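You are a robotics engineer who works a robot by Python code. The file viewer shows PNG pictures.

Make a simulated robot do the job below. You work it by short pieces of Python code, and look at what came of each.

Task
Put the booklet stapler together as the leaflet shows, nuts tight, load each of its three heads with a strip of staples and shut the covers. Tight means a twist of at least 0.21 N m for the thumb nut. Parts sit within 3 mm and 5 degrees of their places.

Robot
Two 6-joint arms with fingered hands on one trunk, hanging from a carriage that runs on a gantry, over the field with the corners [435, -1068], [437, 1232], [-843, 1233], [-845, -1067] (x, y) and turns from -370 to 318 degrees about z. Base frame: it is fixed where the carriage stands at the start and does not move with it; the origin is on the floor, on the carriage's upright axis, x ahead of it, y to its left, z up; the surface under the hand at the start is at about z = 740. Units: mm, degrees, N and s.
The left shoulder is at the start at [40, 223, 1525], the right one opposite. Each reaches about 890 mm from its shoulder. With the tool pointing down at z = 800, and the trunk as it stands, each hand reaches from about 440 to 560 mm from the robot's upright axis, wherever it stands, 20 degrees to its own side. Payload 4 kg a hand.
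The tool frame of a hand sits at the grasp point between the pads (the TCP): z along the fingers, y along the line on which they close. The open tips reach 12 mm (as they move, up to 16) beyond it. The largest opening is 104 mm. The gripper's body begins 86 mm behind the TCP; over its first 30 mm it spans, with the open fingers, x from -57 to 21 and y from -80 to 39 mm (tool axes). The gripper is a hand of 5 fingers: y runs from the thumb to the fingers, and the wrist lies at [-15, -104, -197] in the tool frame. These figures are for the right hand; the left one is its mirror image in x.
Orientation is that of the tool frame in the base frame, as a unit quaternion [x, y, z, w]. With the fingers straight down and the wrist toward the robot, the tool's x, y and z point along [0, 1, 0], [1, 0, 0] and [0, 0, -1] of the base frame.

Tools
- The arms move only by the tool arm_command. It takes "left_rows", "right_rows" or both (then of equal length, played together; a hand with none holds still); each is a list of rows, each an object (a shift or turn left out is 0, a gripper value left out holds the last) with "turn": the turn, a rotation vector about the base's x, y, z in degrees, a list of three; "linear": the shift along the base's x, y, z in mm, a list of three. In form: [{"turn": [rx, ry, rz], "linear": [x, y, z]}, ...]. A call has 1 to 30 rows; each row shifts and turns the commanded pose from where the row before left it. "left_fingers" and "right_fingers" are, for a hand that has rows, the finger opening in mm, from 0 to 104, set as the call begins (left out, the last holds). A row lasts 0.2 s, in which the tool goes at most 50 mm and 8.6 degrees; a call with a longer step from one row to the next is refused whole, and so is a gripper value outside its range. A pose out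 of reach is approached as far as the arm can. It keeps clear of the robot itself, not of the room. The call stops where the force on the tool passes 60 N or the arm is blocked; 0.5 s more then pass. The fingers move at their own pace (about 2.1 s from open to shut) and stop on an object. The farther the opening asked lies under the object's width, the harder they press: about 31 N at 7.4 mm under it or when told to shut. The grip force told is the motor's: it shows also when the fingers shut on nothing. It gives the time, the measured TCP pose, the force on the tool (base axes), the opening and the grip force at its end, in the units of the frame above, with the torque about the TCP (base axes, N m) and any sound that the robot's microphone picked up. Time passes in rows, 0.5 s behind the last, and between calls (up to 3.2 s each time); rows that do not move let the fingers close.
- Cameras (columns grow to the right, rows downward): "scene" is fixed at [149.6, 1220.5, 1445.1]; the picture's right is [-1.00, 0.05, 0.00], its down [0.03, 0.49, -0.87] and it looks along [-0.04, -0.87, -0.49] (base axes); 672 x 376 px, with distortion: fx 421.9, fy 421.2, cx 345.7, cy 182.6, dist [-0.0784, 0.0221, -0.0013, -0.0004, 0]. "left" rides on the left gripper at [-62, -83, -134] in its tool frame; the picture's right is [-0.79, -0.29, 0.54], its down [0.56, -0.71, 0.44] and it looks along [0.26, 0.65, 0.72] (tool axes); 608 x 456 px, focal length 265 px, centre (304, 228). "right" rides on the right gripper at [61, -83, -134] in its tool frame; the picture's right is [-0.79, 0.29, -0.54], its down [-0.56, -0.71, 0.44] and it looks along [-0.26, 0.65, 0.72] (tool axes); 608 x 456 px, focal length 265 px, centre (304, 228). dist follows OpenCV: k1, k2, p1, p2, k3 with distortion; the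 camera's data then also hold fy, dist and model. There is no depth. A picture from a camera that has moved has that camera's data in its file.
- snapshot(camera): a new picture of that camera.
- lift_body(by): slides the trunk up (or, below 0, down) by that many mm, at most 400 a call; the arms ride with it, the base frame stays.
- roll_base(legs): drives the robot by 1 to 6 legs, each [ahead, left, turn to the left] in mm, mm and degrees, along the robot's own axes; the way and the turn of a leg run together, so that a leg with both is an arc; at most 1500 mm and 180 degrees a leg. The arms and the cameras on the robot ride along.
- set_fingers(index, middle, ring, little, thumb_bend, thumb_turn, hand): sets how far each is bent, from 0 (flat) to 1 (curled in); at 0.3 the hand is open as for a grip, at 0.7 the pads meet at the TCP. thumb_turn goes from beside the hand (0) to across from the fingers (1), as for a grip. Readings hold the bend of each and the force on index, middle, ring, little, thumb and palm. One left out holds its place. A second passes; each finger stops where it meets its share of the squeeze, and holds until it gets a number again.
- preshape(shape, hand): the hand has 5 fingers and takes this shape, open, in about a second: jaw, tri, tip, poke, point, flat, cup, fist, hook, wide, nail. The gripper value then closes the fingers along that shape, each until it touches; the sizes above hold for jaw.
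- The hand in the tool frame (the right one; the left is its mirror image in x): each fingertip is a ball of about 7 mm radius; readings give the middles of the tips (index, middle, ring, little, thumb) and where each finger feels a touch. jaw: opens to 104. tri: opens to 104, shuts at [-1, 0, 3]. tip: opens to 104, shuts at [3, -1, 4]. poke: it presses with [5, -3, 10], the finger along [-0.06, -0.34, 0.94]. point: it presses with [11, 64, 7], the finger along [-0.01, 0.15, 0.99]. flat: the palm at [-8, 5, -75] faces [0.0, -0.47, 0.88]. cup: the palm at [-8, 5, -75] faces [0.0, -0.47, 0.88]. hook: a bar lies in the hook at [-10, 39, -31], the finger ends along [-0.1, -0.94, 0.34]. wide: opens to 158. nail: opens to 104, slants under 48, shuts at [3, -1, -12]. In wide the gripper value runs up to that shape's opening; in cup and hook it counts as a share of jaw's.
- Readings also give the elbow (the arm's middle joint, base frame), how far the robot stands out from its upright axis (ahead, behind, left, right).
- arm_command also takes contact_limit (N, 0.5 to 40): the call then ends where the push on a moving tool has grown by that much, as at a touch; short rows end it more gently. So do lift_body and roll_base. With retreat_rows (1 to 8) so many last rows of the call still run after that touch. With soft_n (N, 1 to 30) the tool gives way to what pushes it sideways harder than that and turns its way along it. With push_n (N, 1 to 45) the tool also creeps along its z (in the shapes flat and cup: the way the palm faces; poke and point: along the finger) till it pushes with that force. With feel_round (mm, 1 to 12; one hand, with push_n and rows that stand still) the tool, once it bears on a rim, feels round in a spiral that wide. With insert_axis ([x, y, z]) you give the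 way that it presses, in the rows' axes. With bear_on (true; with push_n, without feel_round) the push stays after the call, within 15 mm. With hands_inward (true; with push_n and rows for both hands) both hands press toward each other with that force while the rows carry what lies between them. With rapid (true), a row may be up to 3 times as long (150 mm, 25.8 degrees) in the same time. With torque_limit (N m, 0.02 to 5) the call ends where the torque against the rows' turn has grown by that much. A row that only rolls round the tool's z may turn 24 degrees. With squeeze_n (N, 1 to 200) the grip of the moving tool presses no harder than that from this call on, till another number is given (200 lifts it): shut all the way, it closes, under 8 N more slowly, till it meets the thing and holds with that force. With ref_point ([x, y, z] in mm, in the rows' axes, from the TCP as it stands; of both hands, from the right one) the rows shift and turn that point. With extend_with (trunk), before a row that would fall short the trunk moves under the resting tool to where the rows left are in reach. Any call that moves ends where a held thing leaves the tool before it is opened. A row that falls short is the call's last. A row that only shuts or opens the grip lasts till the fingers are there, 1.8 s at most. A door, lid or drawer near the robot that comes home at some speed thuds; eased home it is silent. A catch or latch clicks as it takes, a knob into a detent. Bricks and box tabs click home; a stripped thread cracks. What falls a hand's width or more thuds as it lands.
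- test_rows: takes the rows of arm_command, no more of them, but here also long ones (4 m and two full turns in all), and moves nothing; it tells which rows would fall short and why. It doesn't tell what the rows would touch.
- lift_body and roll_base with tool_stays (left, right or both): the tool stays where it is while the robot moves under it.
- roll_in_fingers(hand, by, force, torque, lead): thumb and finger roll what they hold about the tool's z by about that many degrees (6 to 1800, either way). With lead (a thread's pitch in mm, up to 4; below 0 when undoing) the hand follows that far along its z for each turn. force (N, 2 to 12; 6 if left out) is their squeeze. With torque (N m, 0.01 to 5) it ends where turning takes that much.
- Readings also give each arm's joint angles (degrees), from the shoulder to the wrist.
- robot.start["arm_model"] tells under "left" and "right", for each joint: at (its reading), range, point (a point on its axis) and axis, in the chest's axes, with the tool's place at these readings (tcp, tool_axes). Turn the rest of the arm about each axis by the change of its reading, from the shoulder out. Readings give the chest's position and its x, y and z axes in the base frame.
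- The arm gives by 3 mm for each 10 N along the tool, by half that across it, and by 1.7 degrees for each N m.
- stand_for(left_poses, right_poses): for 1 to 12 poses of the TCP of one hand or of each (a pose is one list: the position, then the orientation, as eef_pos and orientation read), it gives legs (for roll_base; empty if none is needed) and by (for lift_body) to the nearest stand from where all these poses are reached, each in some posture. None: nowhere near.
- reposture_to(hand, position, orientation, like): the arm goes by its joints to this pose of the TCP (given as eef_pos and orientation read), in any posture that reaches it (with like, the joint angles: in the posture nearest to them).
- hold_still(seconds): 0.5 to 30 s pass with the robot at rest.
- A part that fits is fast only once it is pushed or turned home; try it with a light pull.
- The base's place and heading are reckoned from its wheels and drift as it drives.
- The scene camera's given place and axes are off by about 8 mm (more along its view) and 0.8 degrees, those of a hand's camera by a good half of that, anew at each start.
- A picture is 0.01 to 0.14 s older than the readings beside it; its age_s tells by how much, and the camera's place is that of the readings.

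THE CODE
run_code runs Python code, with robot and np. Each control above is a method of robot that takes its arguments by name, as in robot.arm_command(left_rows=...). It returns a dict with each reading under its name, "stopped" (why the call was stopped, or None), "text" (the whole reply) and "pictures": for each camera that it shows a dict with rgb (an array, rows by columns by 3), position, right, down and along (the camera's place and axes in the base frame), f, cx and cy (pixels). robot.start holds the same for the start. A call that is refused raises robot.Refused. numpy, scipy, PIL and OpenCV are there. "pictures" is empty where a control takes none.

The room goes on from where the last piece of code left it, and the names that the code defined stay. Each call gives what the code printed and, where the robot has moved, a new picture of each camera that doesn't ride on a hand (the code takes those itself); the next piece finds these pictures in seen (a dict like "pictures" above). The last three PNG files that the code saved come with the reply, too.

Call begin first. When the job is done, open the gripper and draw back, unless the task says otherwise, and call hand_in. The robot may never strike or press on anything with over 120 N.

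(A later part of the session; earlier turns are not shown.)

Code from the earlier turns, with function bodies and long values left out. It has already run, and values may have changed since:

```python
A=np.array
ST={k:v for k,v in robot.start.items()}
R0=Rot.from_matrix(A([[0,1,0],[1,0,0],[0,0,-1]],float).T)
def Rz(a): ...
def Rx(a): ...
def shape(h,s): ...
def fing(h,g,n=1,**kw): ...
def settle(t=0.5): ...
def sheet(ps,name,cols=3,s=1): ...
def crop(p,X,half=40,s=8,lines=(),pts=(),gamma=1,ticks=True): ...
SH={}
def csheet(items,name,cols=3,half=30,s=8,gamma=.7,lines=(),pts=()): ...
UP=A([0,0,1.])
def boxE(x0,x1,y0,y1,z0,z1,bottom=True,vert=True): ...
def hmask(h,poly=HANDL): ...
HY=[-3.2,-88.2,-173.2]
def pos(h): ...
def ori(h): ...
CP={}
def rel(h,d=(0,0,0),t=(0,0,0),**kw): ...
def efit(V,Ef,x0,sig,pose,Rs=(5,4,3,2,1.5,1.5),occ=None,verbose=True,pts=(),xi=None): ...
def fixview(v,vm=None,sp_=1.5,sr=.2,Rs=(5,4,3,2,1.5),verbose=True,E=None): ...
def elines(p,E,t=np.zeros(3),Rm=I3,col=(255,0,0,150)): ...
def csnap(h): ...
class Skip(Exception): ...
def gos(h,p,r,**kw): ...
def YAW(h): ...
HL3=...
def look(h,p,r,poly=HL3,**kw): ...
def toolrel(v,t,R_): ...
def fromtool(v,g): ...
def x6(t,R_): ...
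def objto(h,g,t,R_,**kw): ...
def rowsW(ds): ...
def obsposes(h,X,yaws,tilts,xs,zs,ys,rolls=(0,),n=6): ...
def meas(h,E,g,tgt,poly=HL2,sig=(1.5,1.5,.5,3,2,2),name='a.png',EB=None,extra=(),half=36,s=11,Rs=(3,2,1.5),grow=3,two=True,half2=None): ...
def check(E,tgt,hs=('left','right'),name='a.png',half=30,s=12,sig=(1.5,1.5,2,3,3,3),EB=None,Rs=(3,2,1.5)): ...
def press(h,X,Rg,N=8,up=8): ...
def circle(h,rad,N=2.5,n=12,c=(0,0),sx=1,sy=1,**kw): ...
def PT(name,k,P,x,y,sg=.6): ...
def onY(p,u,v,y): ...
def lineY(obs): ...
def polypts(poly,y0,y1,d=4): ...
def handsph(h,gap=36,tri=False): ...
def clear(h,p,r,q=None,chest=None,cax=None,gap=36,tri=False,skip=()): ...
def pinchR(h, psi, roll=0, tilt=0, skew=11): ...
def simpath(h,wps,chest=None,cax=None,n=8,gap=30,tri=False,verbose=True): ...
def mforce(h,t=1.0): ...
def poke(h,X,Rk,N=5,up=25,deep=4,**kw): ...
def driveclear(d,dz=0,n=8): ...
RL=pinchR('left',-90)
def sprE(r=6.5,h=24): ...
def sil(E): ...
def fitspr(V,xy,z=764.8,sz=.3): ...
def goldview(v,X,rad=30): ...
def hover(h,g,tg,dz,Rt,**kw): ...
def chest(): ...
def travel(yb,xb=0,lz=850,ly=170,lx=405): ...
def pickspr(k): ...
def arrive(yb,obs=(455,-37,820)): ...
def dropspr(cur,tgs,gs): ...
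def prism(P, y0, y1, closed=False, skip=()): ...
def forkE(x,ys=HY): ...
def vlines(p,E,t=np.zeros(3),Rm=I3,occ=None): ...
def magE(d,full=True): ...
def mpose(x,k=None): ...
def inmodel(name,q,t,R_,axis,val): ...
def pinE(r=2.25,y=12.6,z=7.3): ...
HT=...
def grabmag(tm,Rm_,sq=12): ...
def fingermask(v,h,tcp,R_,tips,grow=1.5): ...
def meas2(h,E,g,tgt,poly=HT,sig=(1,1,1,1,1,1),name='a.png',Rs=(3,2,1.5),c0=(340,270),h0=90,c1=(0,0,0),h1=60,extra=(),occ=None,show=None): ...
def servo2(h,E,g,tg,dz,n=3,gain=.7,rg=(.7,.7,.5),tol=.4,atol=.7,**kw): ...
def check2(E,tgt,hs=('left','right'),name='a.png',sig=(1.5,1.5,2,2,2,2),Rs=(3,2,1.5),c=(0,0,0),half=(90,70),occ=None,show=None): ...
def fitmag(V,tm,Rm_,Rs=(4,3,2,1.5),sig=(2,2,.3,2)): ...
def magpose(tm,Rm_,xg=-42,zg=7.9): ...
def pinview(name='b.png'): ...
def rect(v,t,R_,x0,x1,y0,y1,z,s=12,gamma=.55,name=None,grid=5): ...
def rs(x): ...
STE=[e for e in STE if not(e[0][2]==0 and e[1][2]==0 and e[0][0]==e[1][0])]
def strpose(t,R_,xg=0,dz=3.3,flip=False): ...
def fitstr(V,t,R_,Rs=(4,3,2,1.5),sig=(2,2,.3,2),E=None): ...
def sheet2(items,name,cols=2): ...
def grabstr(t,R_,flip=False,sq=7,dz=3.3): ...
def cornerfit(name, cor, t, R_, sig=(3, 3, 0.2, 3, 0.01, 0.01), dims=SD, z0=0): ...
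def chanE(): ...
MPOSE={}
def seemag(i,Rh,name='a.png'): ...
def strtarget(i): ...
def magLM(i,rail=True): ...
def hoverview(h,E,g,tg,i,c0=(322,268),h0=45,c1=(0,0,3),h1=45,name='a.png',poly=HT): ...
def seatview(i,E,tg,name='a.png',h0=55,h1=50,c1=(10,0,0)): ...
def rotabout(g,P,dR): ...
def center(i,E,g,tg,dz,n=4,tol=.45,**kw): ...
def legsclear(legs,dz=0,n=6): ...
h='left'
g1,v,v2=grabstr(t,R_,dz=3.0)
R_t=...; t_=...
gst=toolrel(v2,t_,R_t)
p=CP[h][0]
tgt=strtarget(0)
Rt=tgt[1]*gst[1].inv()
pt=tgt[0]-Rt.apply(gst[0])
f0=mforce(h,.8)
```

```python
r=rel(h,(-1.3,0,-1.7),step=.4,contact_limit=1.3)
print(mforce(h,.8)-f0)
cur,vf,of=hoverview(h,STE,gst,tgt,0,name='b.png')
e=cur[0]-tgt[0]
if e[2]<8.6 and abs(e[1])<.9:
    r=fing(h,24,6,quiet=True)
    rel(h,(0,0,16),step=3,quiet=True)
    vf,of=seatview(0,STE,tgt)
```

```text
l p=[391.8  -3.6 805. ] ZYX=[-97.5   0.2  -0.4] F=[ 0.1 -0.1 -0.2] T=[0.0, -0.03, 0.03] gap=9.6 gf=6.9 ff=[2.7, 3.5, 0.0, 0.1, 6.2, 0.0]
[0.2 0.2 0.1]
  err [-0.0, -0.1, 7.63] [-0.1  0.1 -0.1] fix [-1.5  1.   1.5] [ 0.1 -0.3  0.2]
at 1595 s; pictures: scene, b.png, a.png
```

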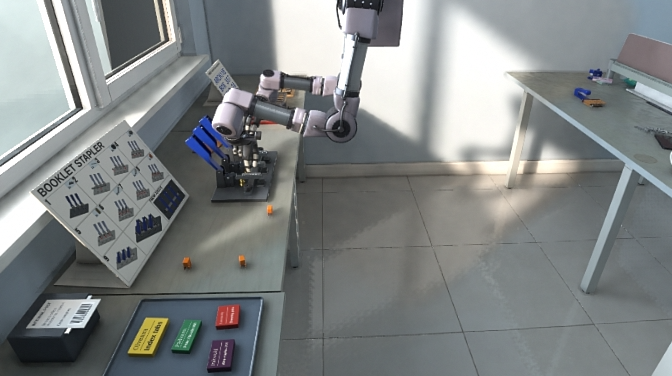

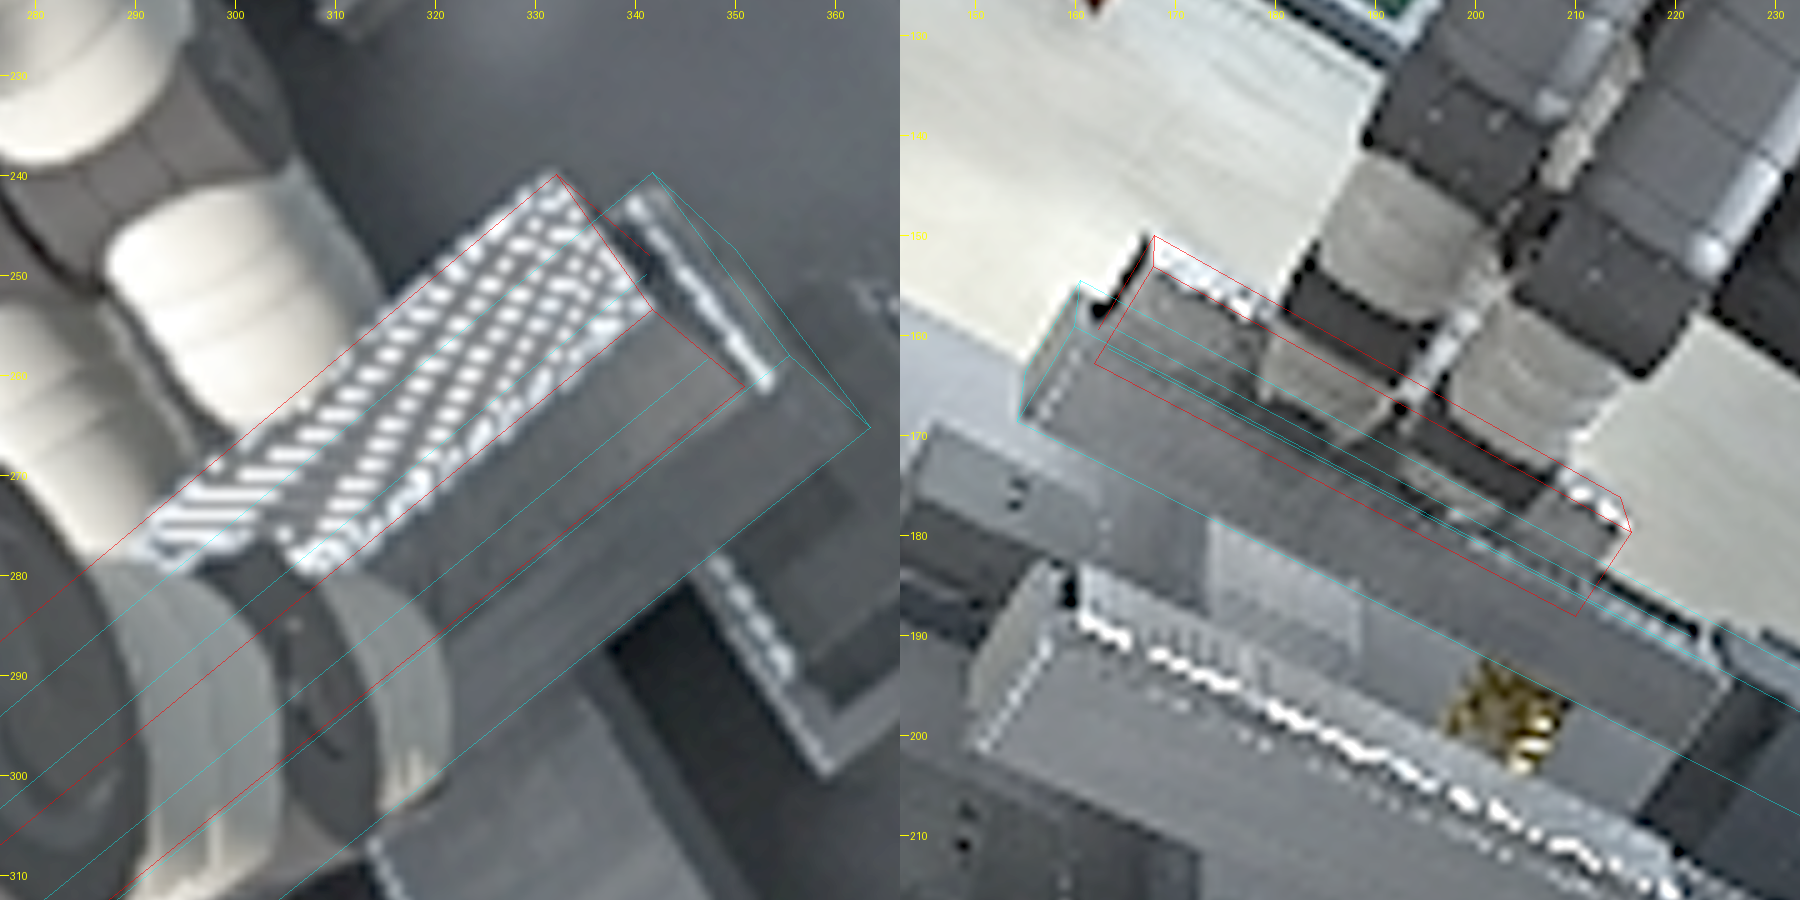

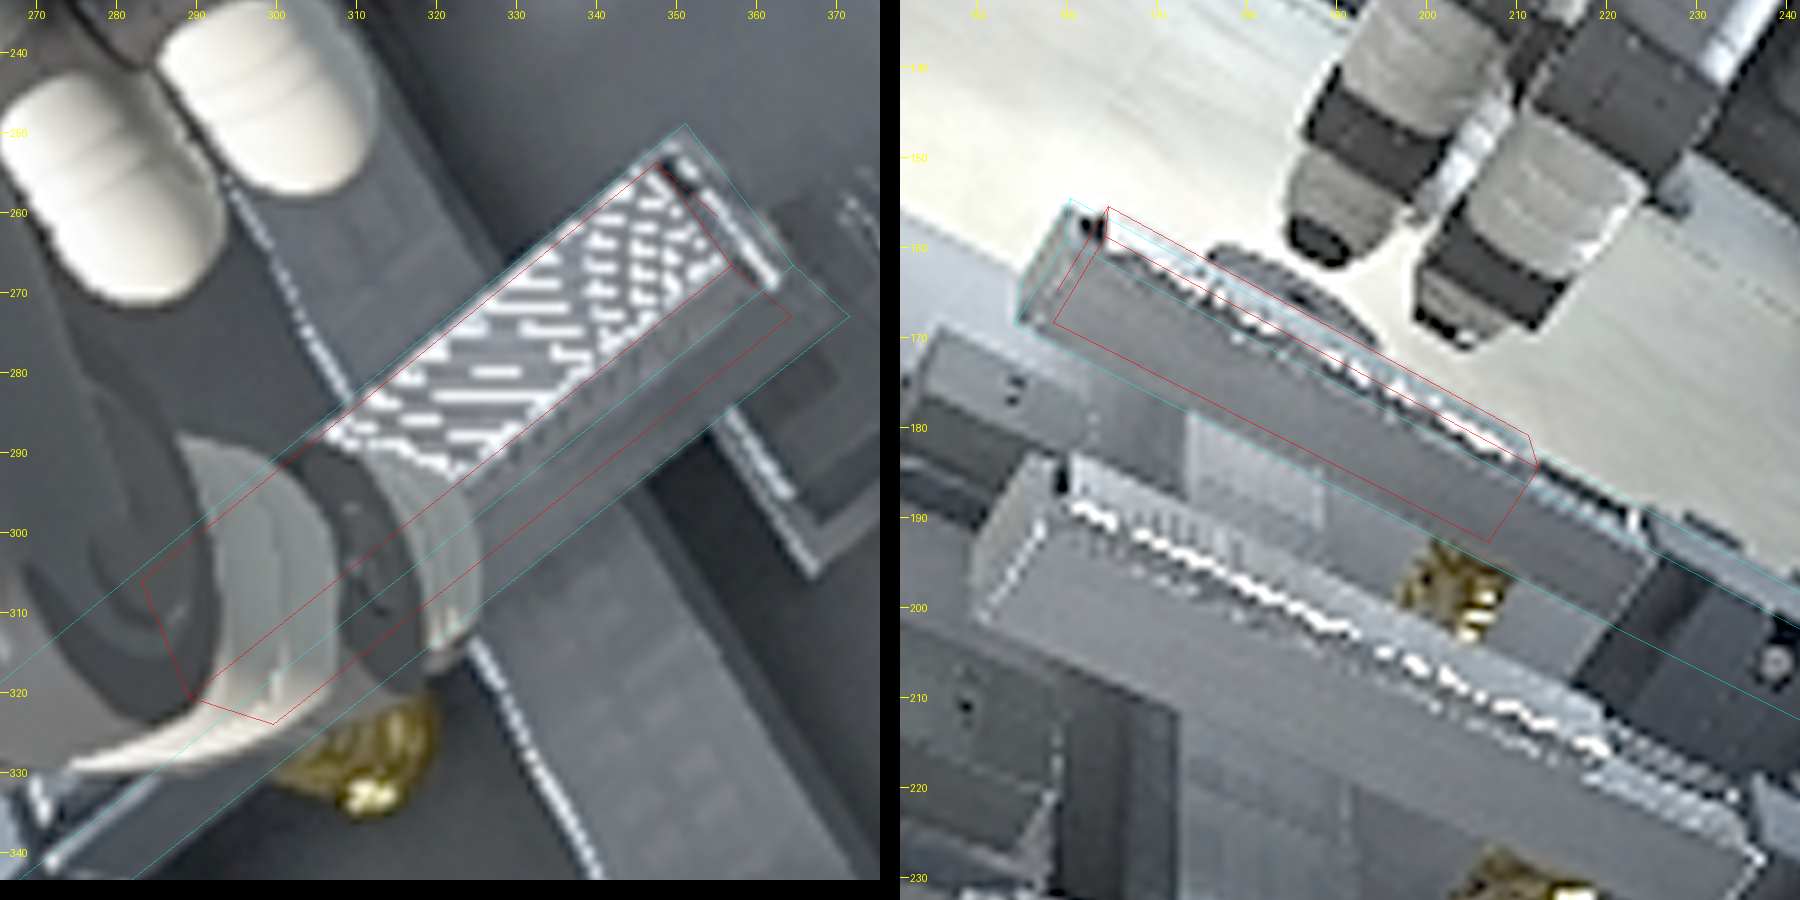

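```python
v=look(h,(425,HY[0]-40,830),Rz(-90)*R0,poly=HT,step=12)
vf=fixview(v,Rs=(4,3,2,1.5))
sheet([rect(vf,*MPOSE[0],-115,25,-14,14,15.1,13),rect(vf,*MPOSE[0],-115,25,-14,14,13.5,13)],'b.png',1)
shape(h,'tip');fing(h,24,2,quiet=True)
PU={'p1':(A([504.4,387.8,740.7]),Rz(-88.5)),'p2':(A([367.3,385.1,740.7]),Rz(-73.3)),'p3':(A([321.9,153.1,740.7]),Rz(-88.8))}
travel(-150,xb=-70)
VP=[]
c=PU['p3'][0]
for p,r in [(c+[10,-10,50],pinchR(h,-90)),(c+[15,10,48],pinchR(h,-40,25)),(c+[0,20,48],pinchR(h,0,0,-15)),(c+[10,15,45],pinchR(h,0,0,20))]:
    w=simpath(h,[(A(p,float),r)],gap=24)
    if w[:,5].min()<10 or w[:,0].max()>1 or w[:,2].min()<-10.5: continue
    VP.append(look(h,p,r,poly=HL3,step=15,astep=6))
csheet([(v,c+[0,0,12]) for v in VP],'a.png',2,half=34,s=12,gamma=.8)
```

```text
fix left [1.02, 0.1, 0.96, 0.15, -0.04, -0.08] at mid [1.  0.6 0.7] n 406 med 0.33
{'left': {'covers': 55, 'forks': 57, 'leaf': 198, 'wall': 347, 'nuts': 63, 'plate': 72, 'table': 110}, 'right': {'covers': 97, 'forks': 91, 'leaf': 340, 'wall': 354, 'nuts': 73, 'plate': 88, 'table': 122}}
base [-72.8, -154.1, -0.9] [-69.6, -150.3, 1324.3] None L [334.2  19.2 850.4] R [ 338.  -206.   874.5]
[331.9 143.1 790.7] [  0.5  23.3   0.   98.2  59.1 -87.5 -73.2] e 0 margin 9 q2 5 q6 87 jump 3 clear 40.0
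[336.9 163.1 788.7] [-19.7   6.9   0.  110.4   6.6 -43.  -34.3] e 0 margin 30 q2 7 q6 43 jump 10 clear 45.0
[321.9 173.1 788.7] [-24.4   7.9   0.  107.5  -9.6 -32.9  25.2] e 0 margin 30 q2 7 q6 33 jump 8 clear 48.0
[331.9 168.1 785.7] [ -2.4   6.1   0.  101.4  -1.  -82.7  11.7] e 0 margin 29 q2 6 q6 40 jump 7 clear 34.0
at 1614 s; pictures: scene, b.png, a.png
```

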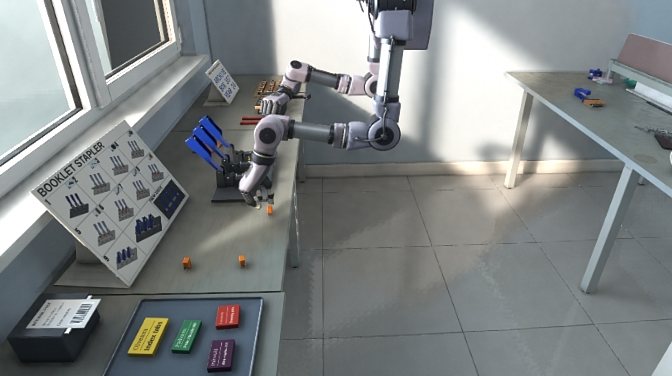

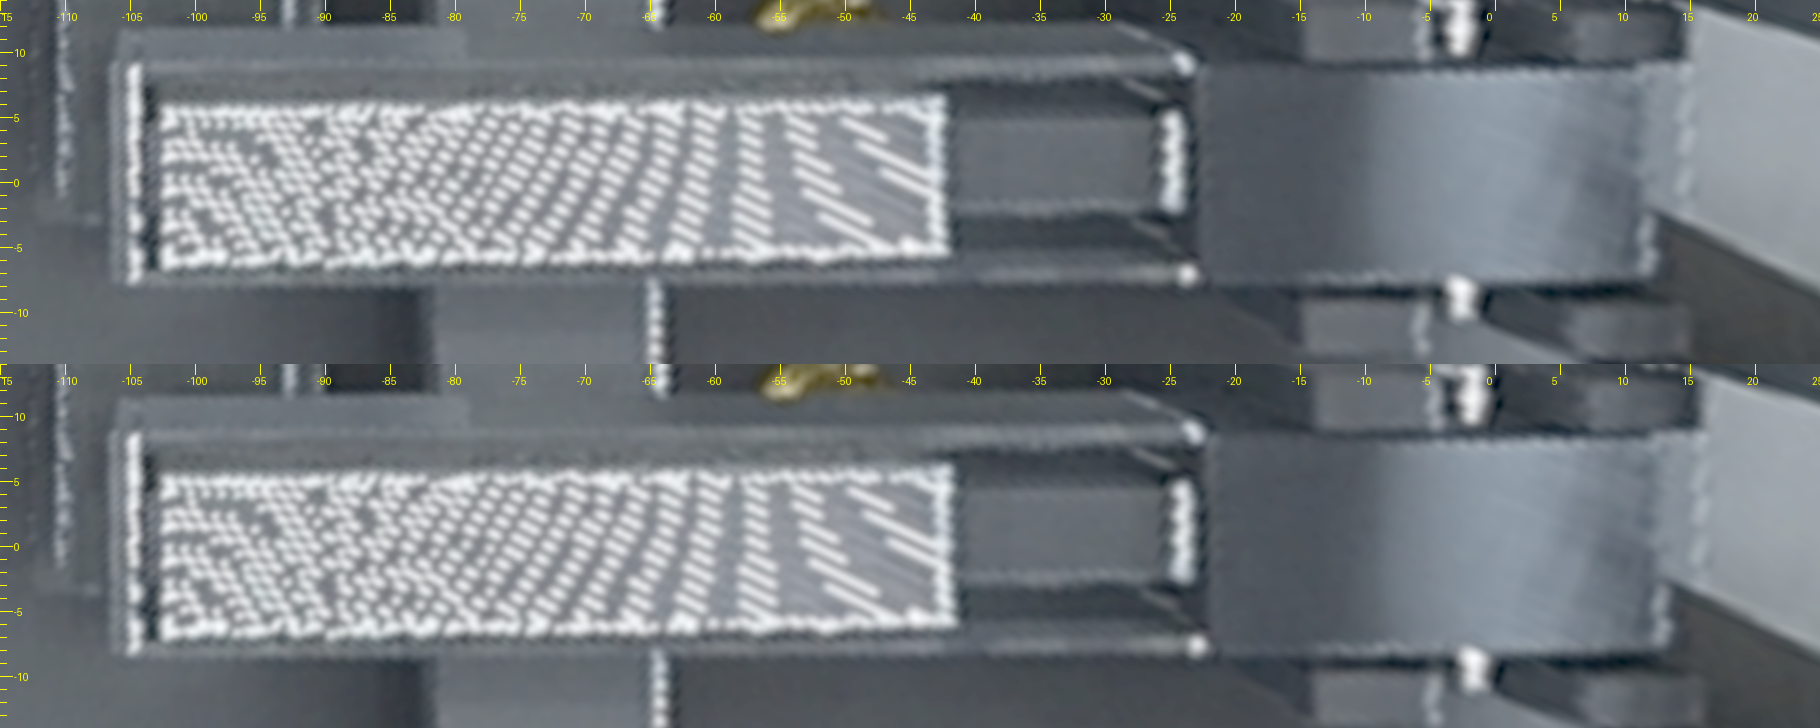

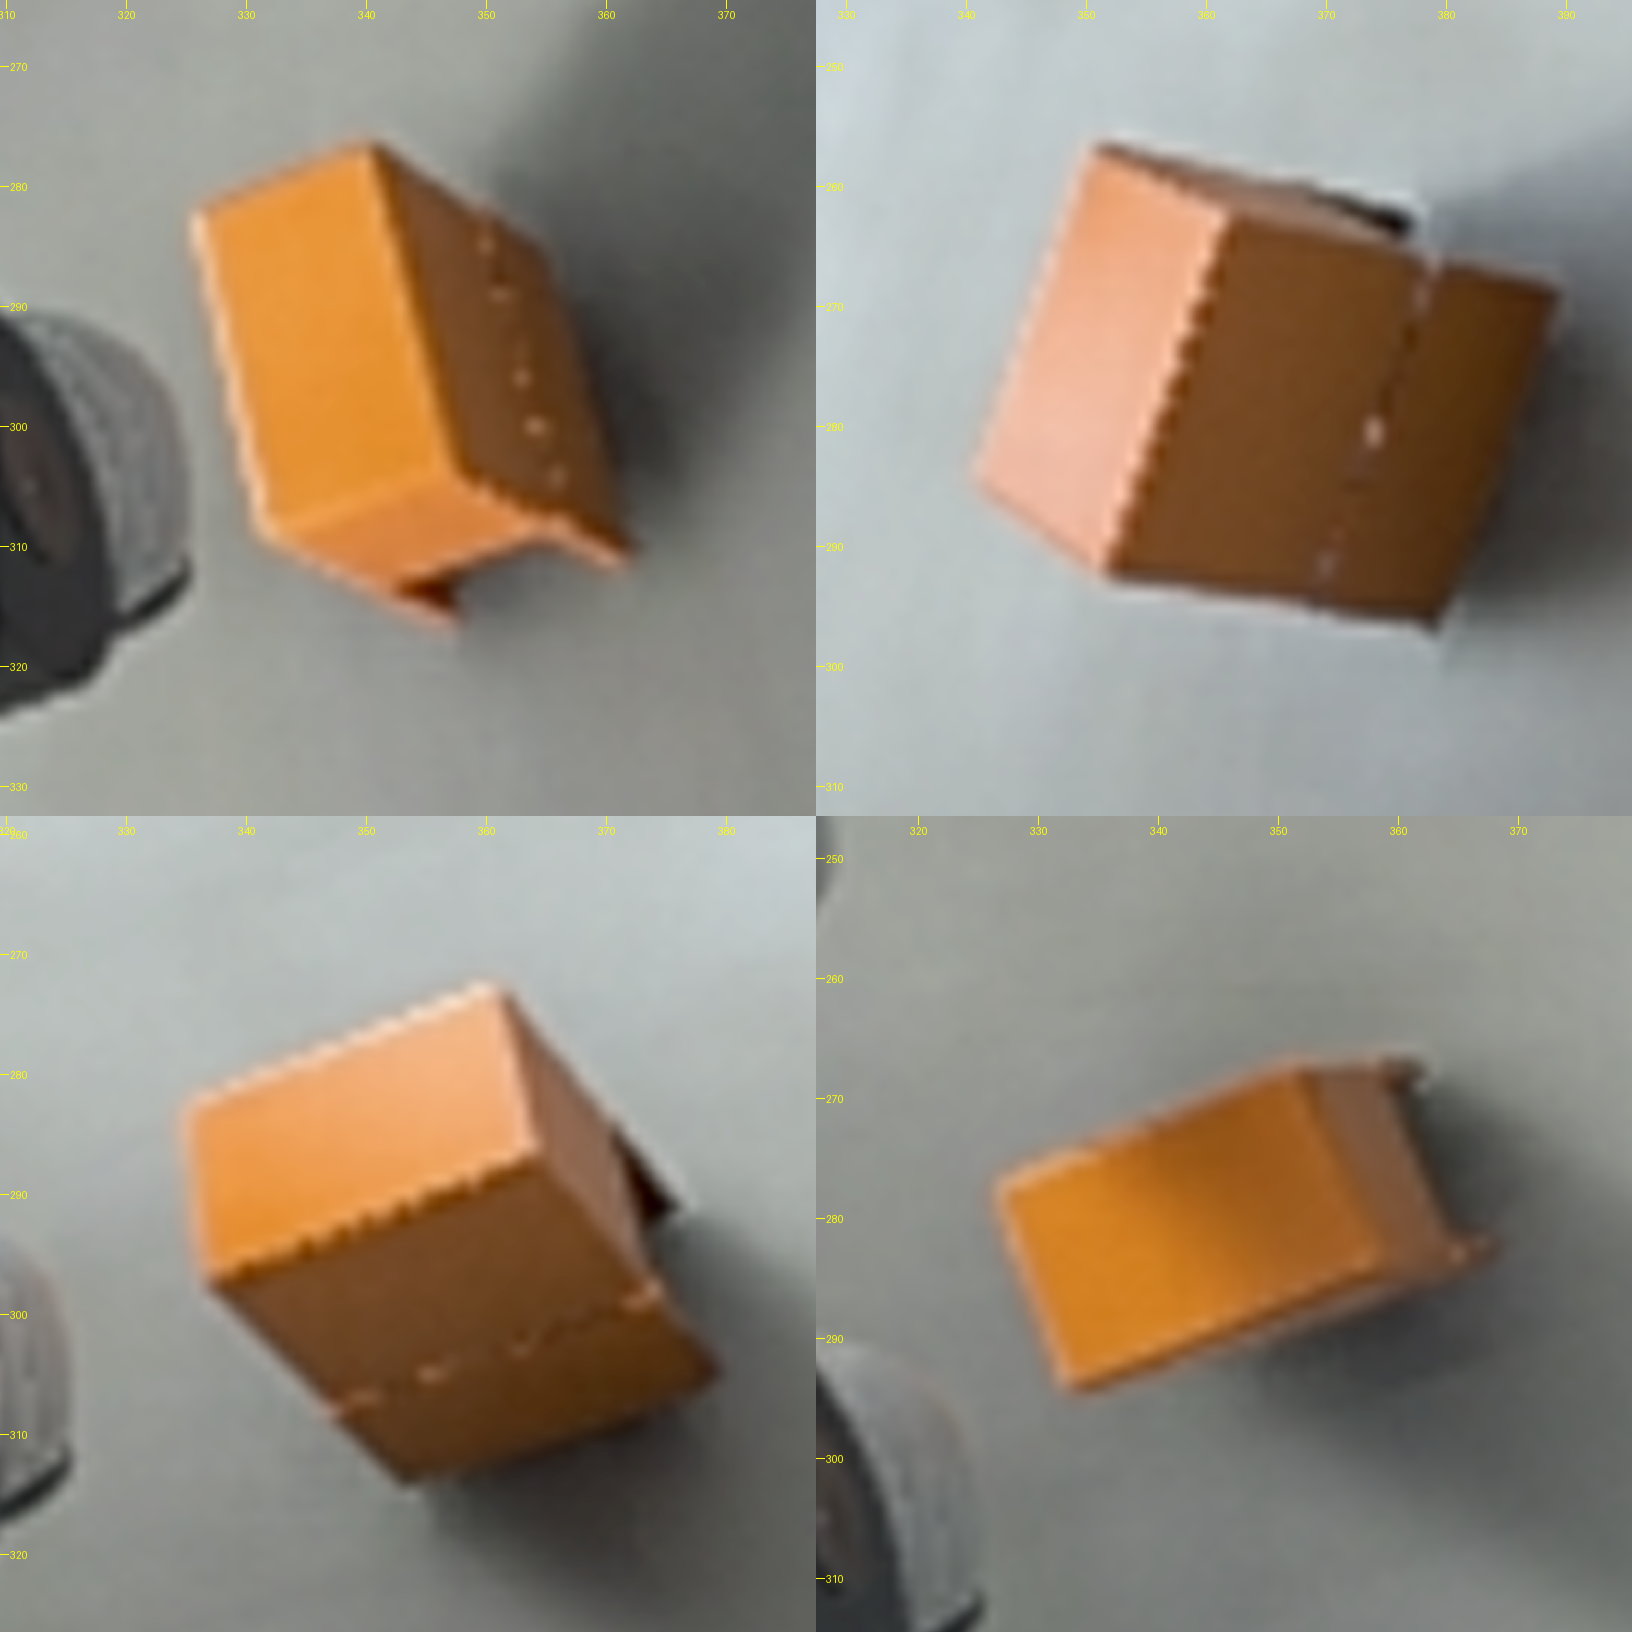

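```python
def pushE(d):
    L_,W_,H_,hl=d[:4];a,b_=L_/2,W_/2
    E=boxE(-a,a,-b_,b_,0,H_)
    E=[e for e in E if not(e[0][2]==0 and e[1][2]==0 and e[0][0]==e[1][0])]
    for s in(-1,1): E.append((A([s*a,-b_+2.2,hl]),A([s*a,b_-2.2,hl]),-UP,A([s,0,0.])))
    return E
def ppose(x,k=None):
    t=A([x[4],x[5],740.7])
    if k is not None: t=t+x[7+3*k:10+3*k]
    return t,Rz(x[6])
c=PU['p3'][0]
xp=efit(VP,pushE,[19.5,12,23,9,c[0],c[1],-88.8]+[0]*12,[2,2,3,2,3,3,3]+[.7]*12,ppose,Rs=(6,4,3,2,1.5,1.5))
PE=pushE(xp)
sheet([crop(v,c+[0,0,12],34,12,elines(v,PE,*ppose(xp,k),col=(0,0,255,200)),gamma=.8) for k,v in enumerate(VP)],'a.png',2)
```

```text
fit [19.44, 11.07, 24.03, 9.93, 320.97, 151.42, -88.99, 0.31, 0.29, 0.08, -0.68, -0.38, -0.56, -0.65, 0.02, -0.54, 0.97, -0.03, -0.01] sd [0.18, 0.18, 0.28, 0.84, 0.41, 0.37, 0.71, 0.44, 0.45, 0.62, 0.51, 0.39, 0.52, 0.47, 0.41, 0.56, 0.41, 0.43, 0.66] n 205 / 206 med 0.22
at 1614 s; pictures: a.png
```

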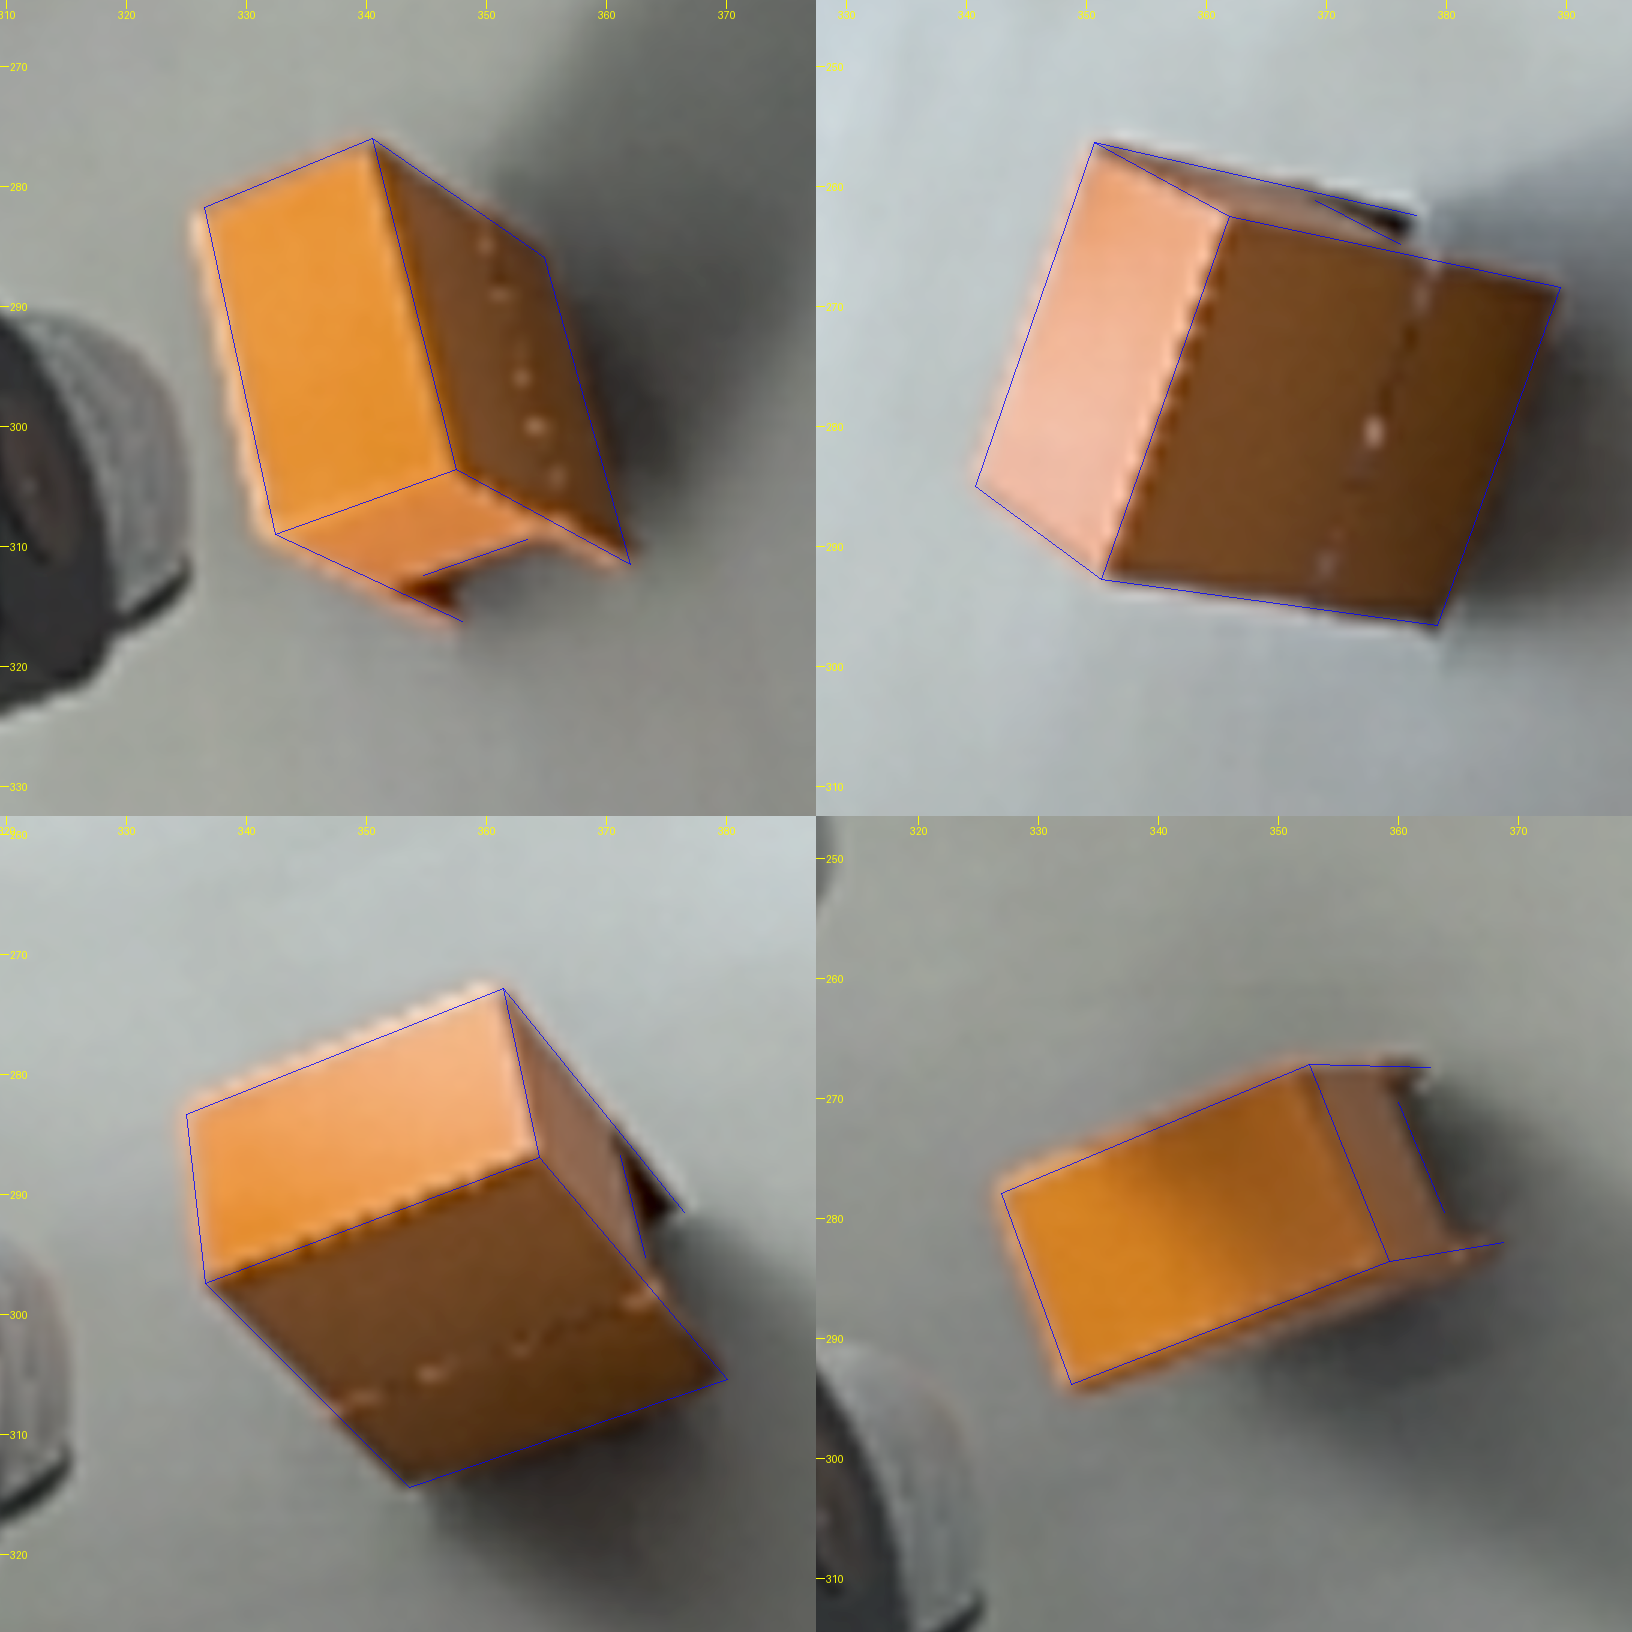

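```python
PU['p3']=ppose(xp)
PD=(19.8,11.7,24.1,9.7);PE=pushE(PD)
gos(h,CP[h][0]+[0,0,40],RL,step=12,quiet=True)
arrive(-320,obs=(450,-36,830))
def gapview(i):
    v=look(h,(425,HY[i]-40,832),Rz(-88)*R0,poly=HT,step=15)
    return fixview(v,Rs=(4,3,2,1.5),verbose=False)
VGp=[gapview(i) for i in range(3)]
sheet([rect(VGp[i],*MPOSE[i],-115,25,-12,12,14.6,13) for i in range(3)],'b.png',1)
```

```text
{'left': {'covers': 55, 'forks': 63, 'leaf': 243, 'wall': 351, 'nuts': 70, 'plate': 72, 'table': 110}, 'right': {'covers': 141, 'forks': 125, 'leaf': 358, 'wall': 360, 'nuts': 82, 'plate': 96, 'table': 122}}
base [-8.5, -317.3, -0.7] [-2.5, -319.6, 1324.7] None L [ 405.  -152.3  849.9] R [ 409.8 -376.8  876.5]
fit [0.69, -0.06, 0.03, -0.0] sd [0.09, 0.07, 0.05, 0.01] n 690 / 736 med 0.47
TW [0.2 0.7 0.6] -0.11
[ 450.  -356.4  830. ] [  1.3  -4.2   0.   95.6  64.4 -72.8 -76.5] e 0 margin 19 q2 -4 q6 73 jump 2 clear 77.0
at 1631 s; pictures: scene, b.png
```

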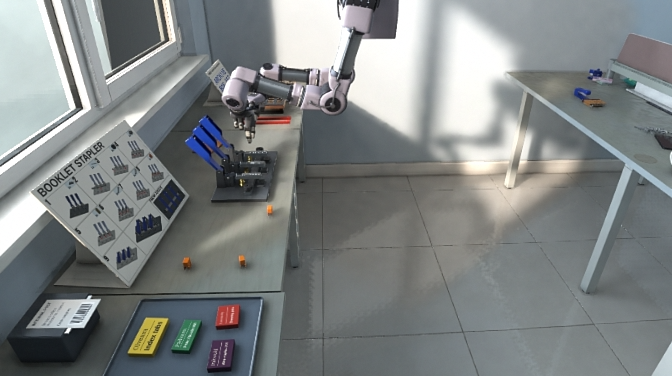

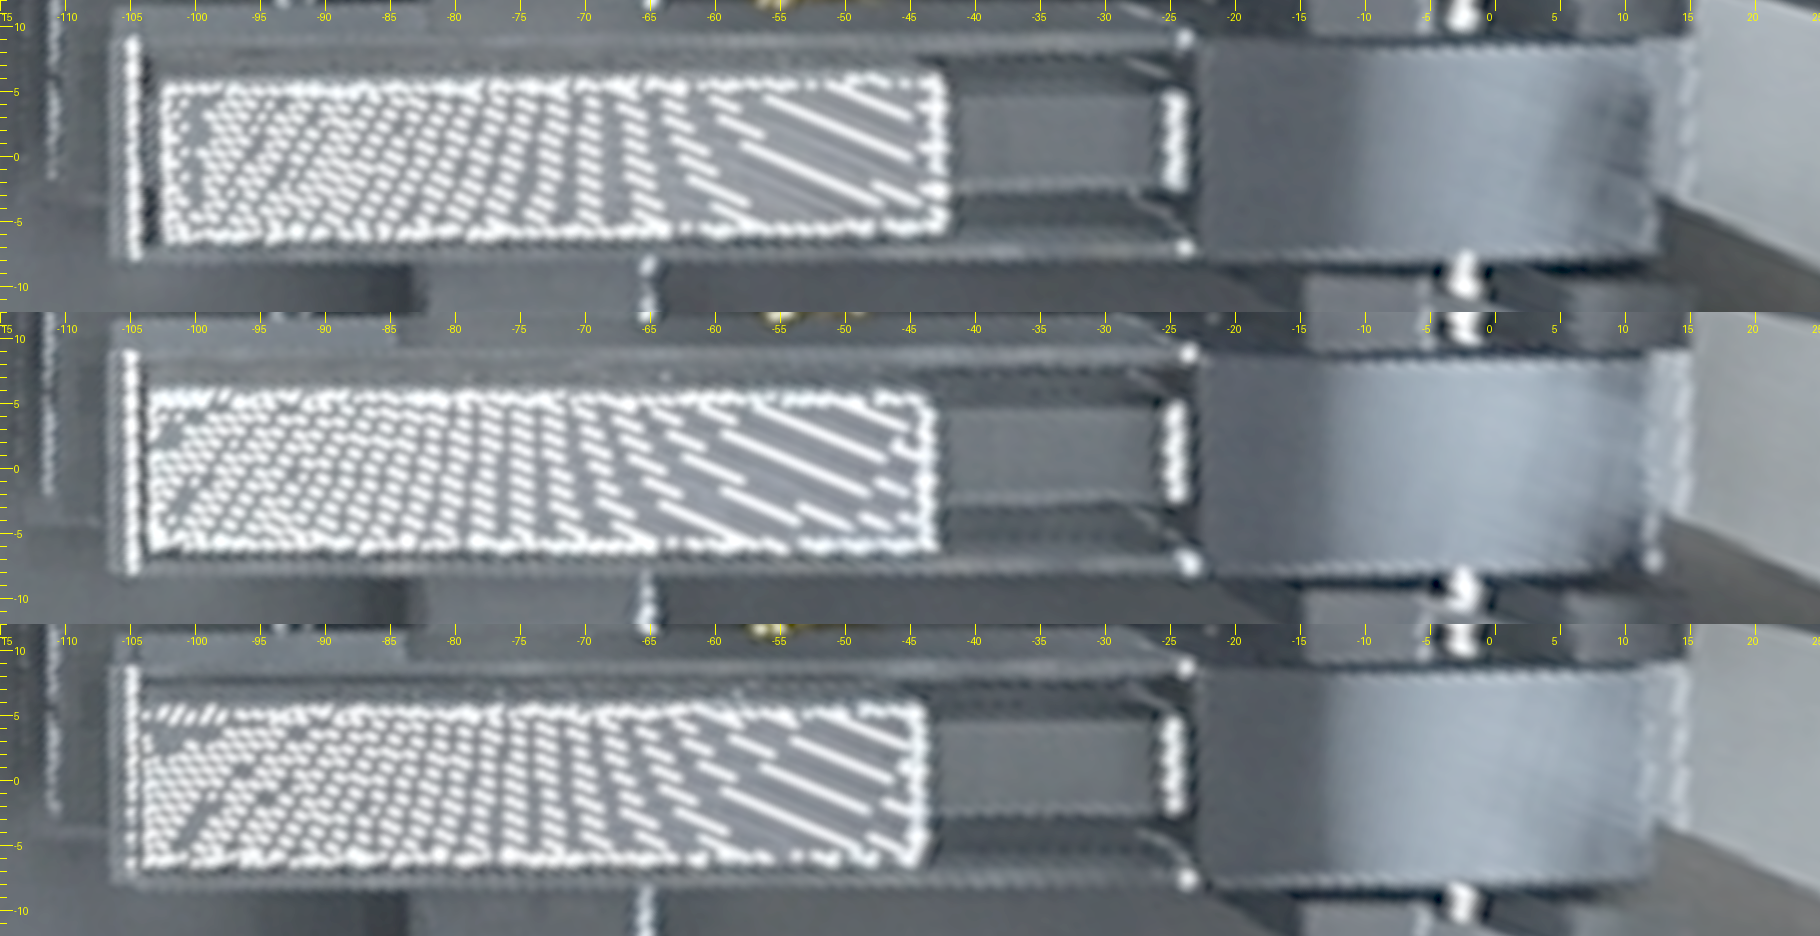

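```python
shape(h,'poke');settle();tip=A(ST['left_fingertips'][0]);print(tip)
tip=A([-6.3,3.7,3.7])
Rk=Rz(-85)*Rx(15)*R0
def nudge(i):
    t,R_=MPOSE[i];X=t+R_.apply([-32,0,19]);pk=X-Rk.apply(tip)
    w=simpath(h,[(pk+[-8,0,35],Rk),(pk,Rk)],gap=10,verbose=False);print('sim',w[:,0].max().round(1),w[:,2].min().round(),w[:,5].min());assert w[:,0].max()<1 and w[:,2].min()>-10.5
    gos(h,pk+[-8,0,35],Rk,step=15,quiet=True)
    gos(h,pk+[0,0,8],Rk,step=6,quiet=True)
    settle();v=csnap(h);v['mask']=hmask(h,HT);vf=fixview(v,Rs=(4,3,2,1.5),verbose=False)
    e=vf['tcp']+vf['R'].apply(tip)-X;print('tip err',e)
    f0=mforce(h,.6)
    r=rel(h,-e*[.7,.7,1],step=1,contact_limit=1.5,quiet=True);print('down',r['stopped'] is not None,mforce(h,.6)-f0)
    if r['stopped']: rel(h,(0,0,1),quiet=True)
    r=rel(h,(-8.5,0,0),step=.5,contact_limit=1.5,quiet=True);print('push',r['stopped'] is not None,mforce(h,.6)-f0,R_.inv().apply(pos(h)+ori(h).apply(tip)-t))
    rel(h,(3,0,1),step=1.5,quiet=True);rel(h,(-6,0,30),step=6,quiet=True)
nudge(0)
VGp[0]=gapview(0)
rect(VGp[0],*MPOSE[0],-115,25,-12,12,14.6,13,name='b.png')
```

```text
[-5.   0.1  3. ]
sim 0.0 -5.0 6.0
tip err [ 1.4 -0.3  7.3]
down False [-0.2  0.1 -0.4]
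push False [-0.2 -0.4 -0.1] [-41.3  -0.3  21.1]
at 1650 s; pictures: scene, b.png
```

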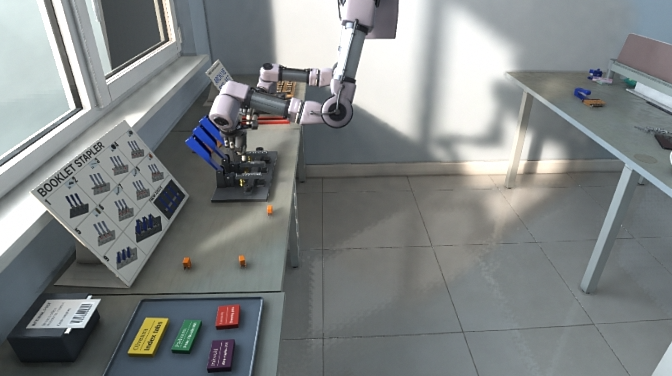

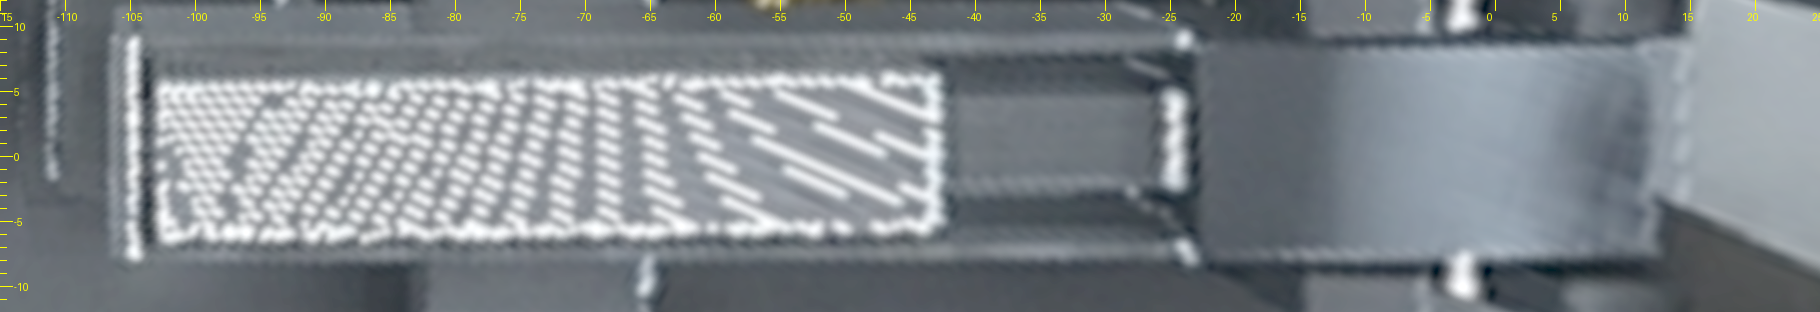

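```python
print(ST['left_fingertips'][0],ST['left_bend'],ST['left_shape'])
tip=A(ST['left_fingertips'][0])*.5+A([-5,0.1,3])*.5
def nudge(i):
    t,R_=MPOSE[i];X=t+R_.apply([-32,0,18.2]);pk=X-Rk.apply(tip)
    w=simpath(h,[(pk+[-8,0,35],Rk),(pk,Rk)],gap=10,verbose=False);assert w[:,0].max()<1 and w[:,2].min()>-10.5
    gos(h,pk+[-8,0,35],Rk,step=15,quiet=True)
    gos(h,pk+[0,0,8],Rk,step=6,quiet=True)
    settle();v=csnap(h);v['mask']=hmask(h,HT);vf=fixview(v,Rs=(4,3,2,1.5),verbose=False)
    e=vf['tcp']+vf['R'].apply(tip)-X;print('tip err',e)
    f0=mforce(h,.6)
    r=rel(h,-e*[.7,.7,1]-[0,0,3],step=.7,contact_limit=1.2,quiet=True);print('down',r['stopped'] is not None,mforce(h,.6)-f0,R_.inv().apply(pos(h)+ori(h).apply(tip)-t))
    rel(h,(0,0,.7),quiet=True)
    r=rel(h,(-8.5,0,0),step=.5,contact_limit=1.6,quiet=True);print('push',r['stopped'] is not None,mforce(h,.6)-f0,R_.inv().apply(pos(h)+ori(h).apply(tip)-t))
    settle();o=csnap('right');crop(o,X,30,12,gamma=.7).save('c.png')
    rel(h,(3,0,1),step=1.5,quiet=True);rel(h,(-6,0,30),step=6,quiet=True)
nudge(0)
VGp[0]=gapview(0)
rect(VGp[0],*MPOSE[0],-115,25,-12,12,14.6,13,name='b.png')
```

```text
[-5.0, -0.6, 3.4] [0.71, 0.93, 0.95, 0.96, 1.0, 1.0] poke
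tip err [0.6 0.6 9.3]
down True [-0.2 -0.3  0.8] [-31.5   0.1  17.7]
push False [0.7 0.1 0.8] [-41.4   0.9  18.6]
at 1668 s; pictures: scene, c.png, b.png
```

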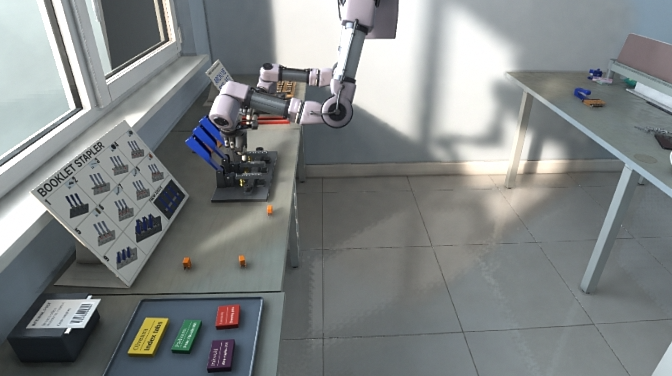

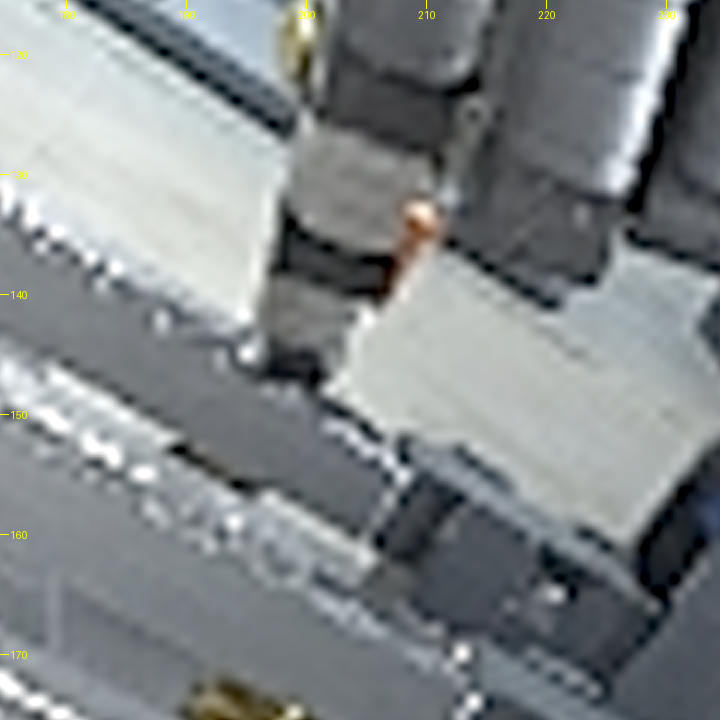

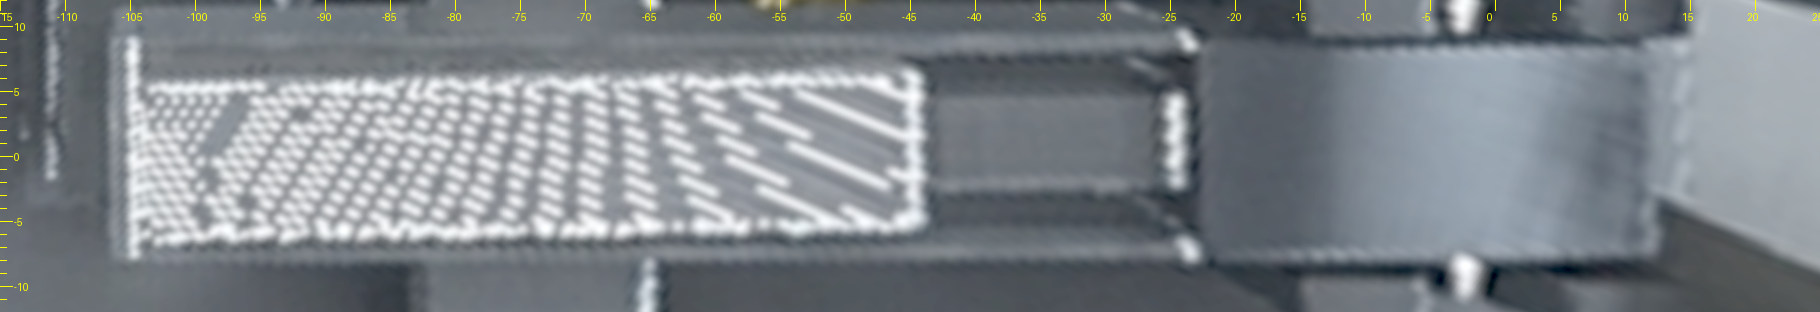

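```python
for i in (1,2):
    nudge(i);VGp[i]=gapview(i)
sheet([rect(VGp[i],*MPOSE[i],-115,25,-12,12,14.6,13) for i in range(3)],'b.png',1)
```

```text
tip err [1.2 0.2 8.5]
down True [-0.1 -0.1  0.2] [-32.4   1.   18.6]
push False [-0.1  0.2  0. ] [-39.4   0.1  18.7]
tip err [ 1.2 -0.7  6.8]
down True [-0.3 -0.1  0.5] [-32.6  -1.   17.9]
push False [ 1.4 -0.3  0.7] [-40.7  -2.1  18.2]
at 1703 s; pictures: scene, c.png, b.png
```

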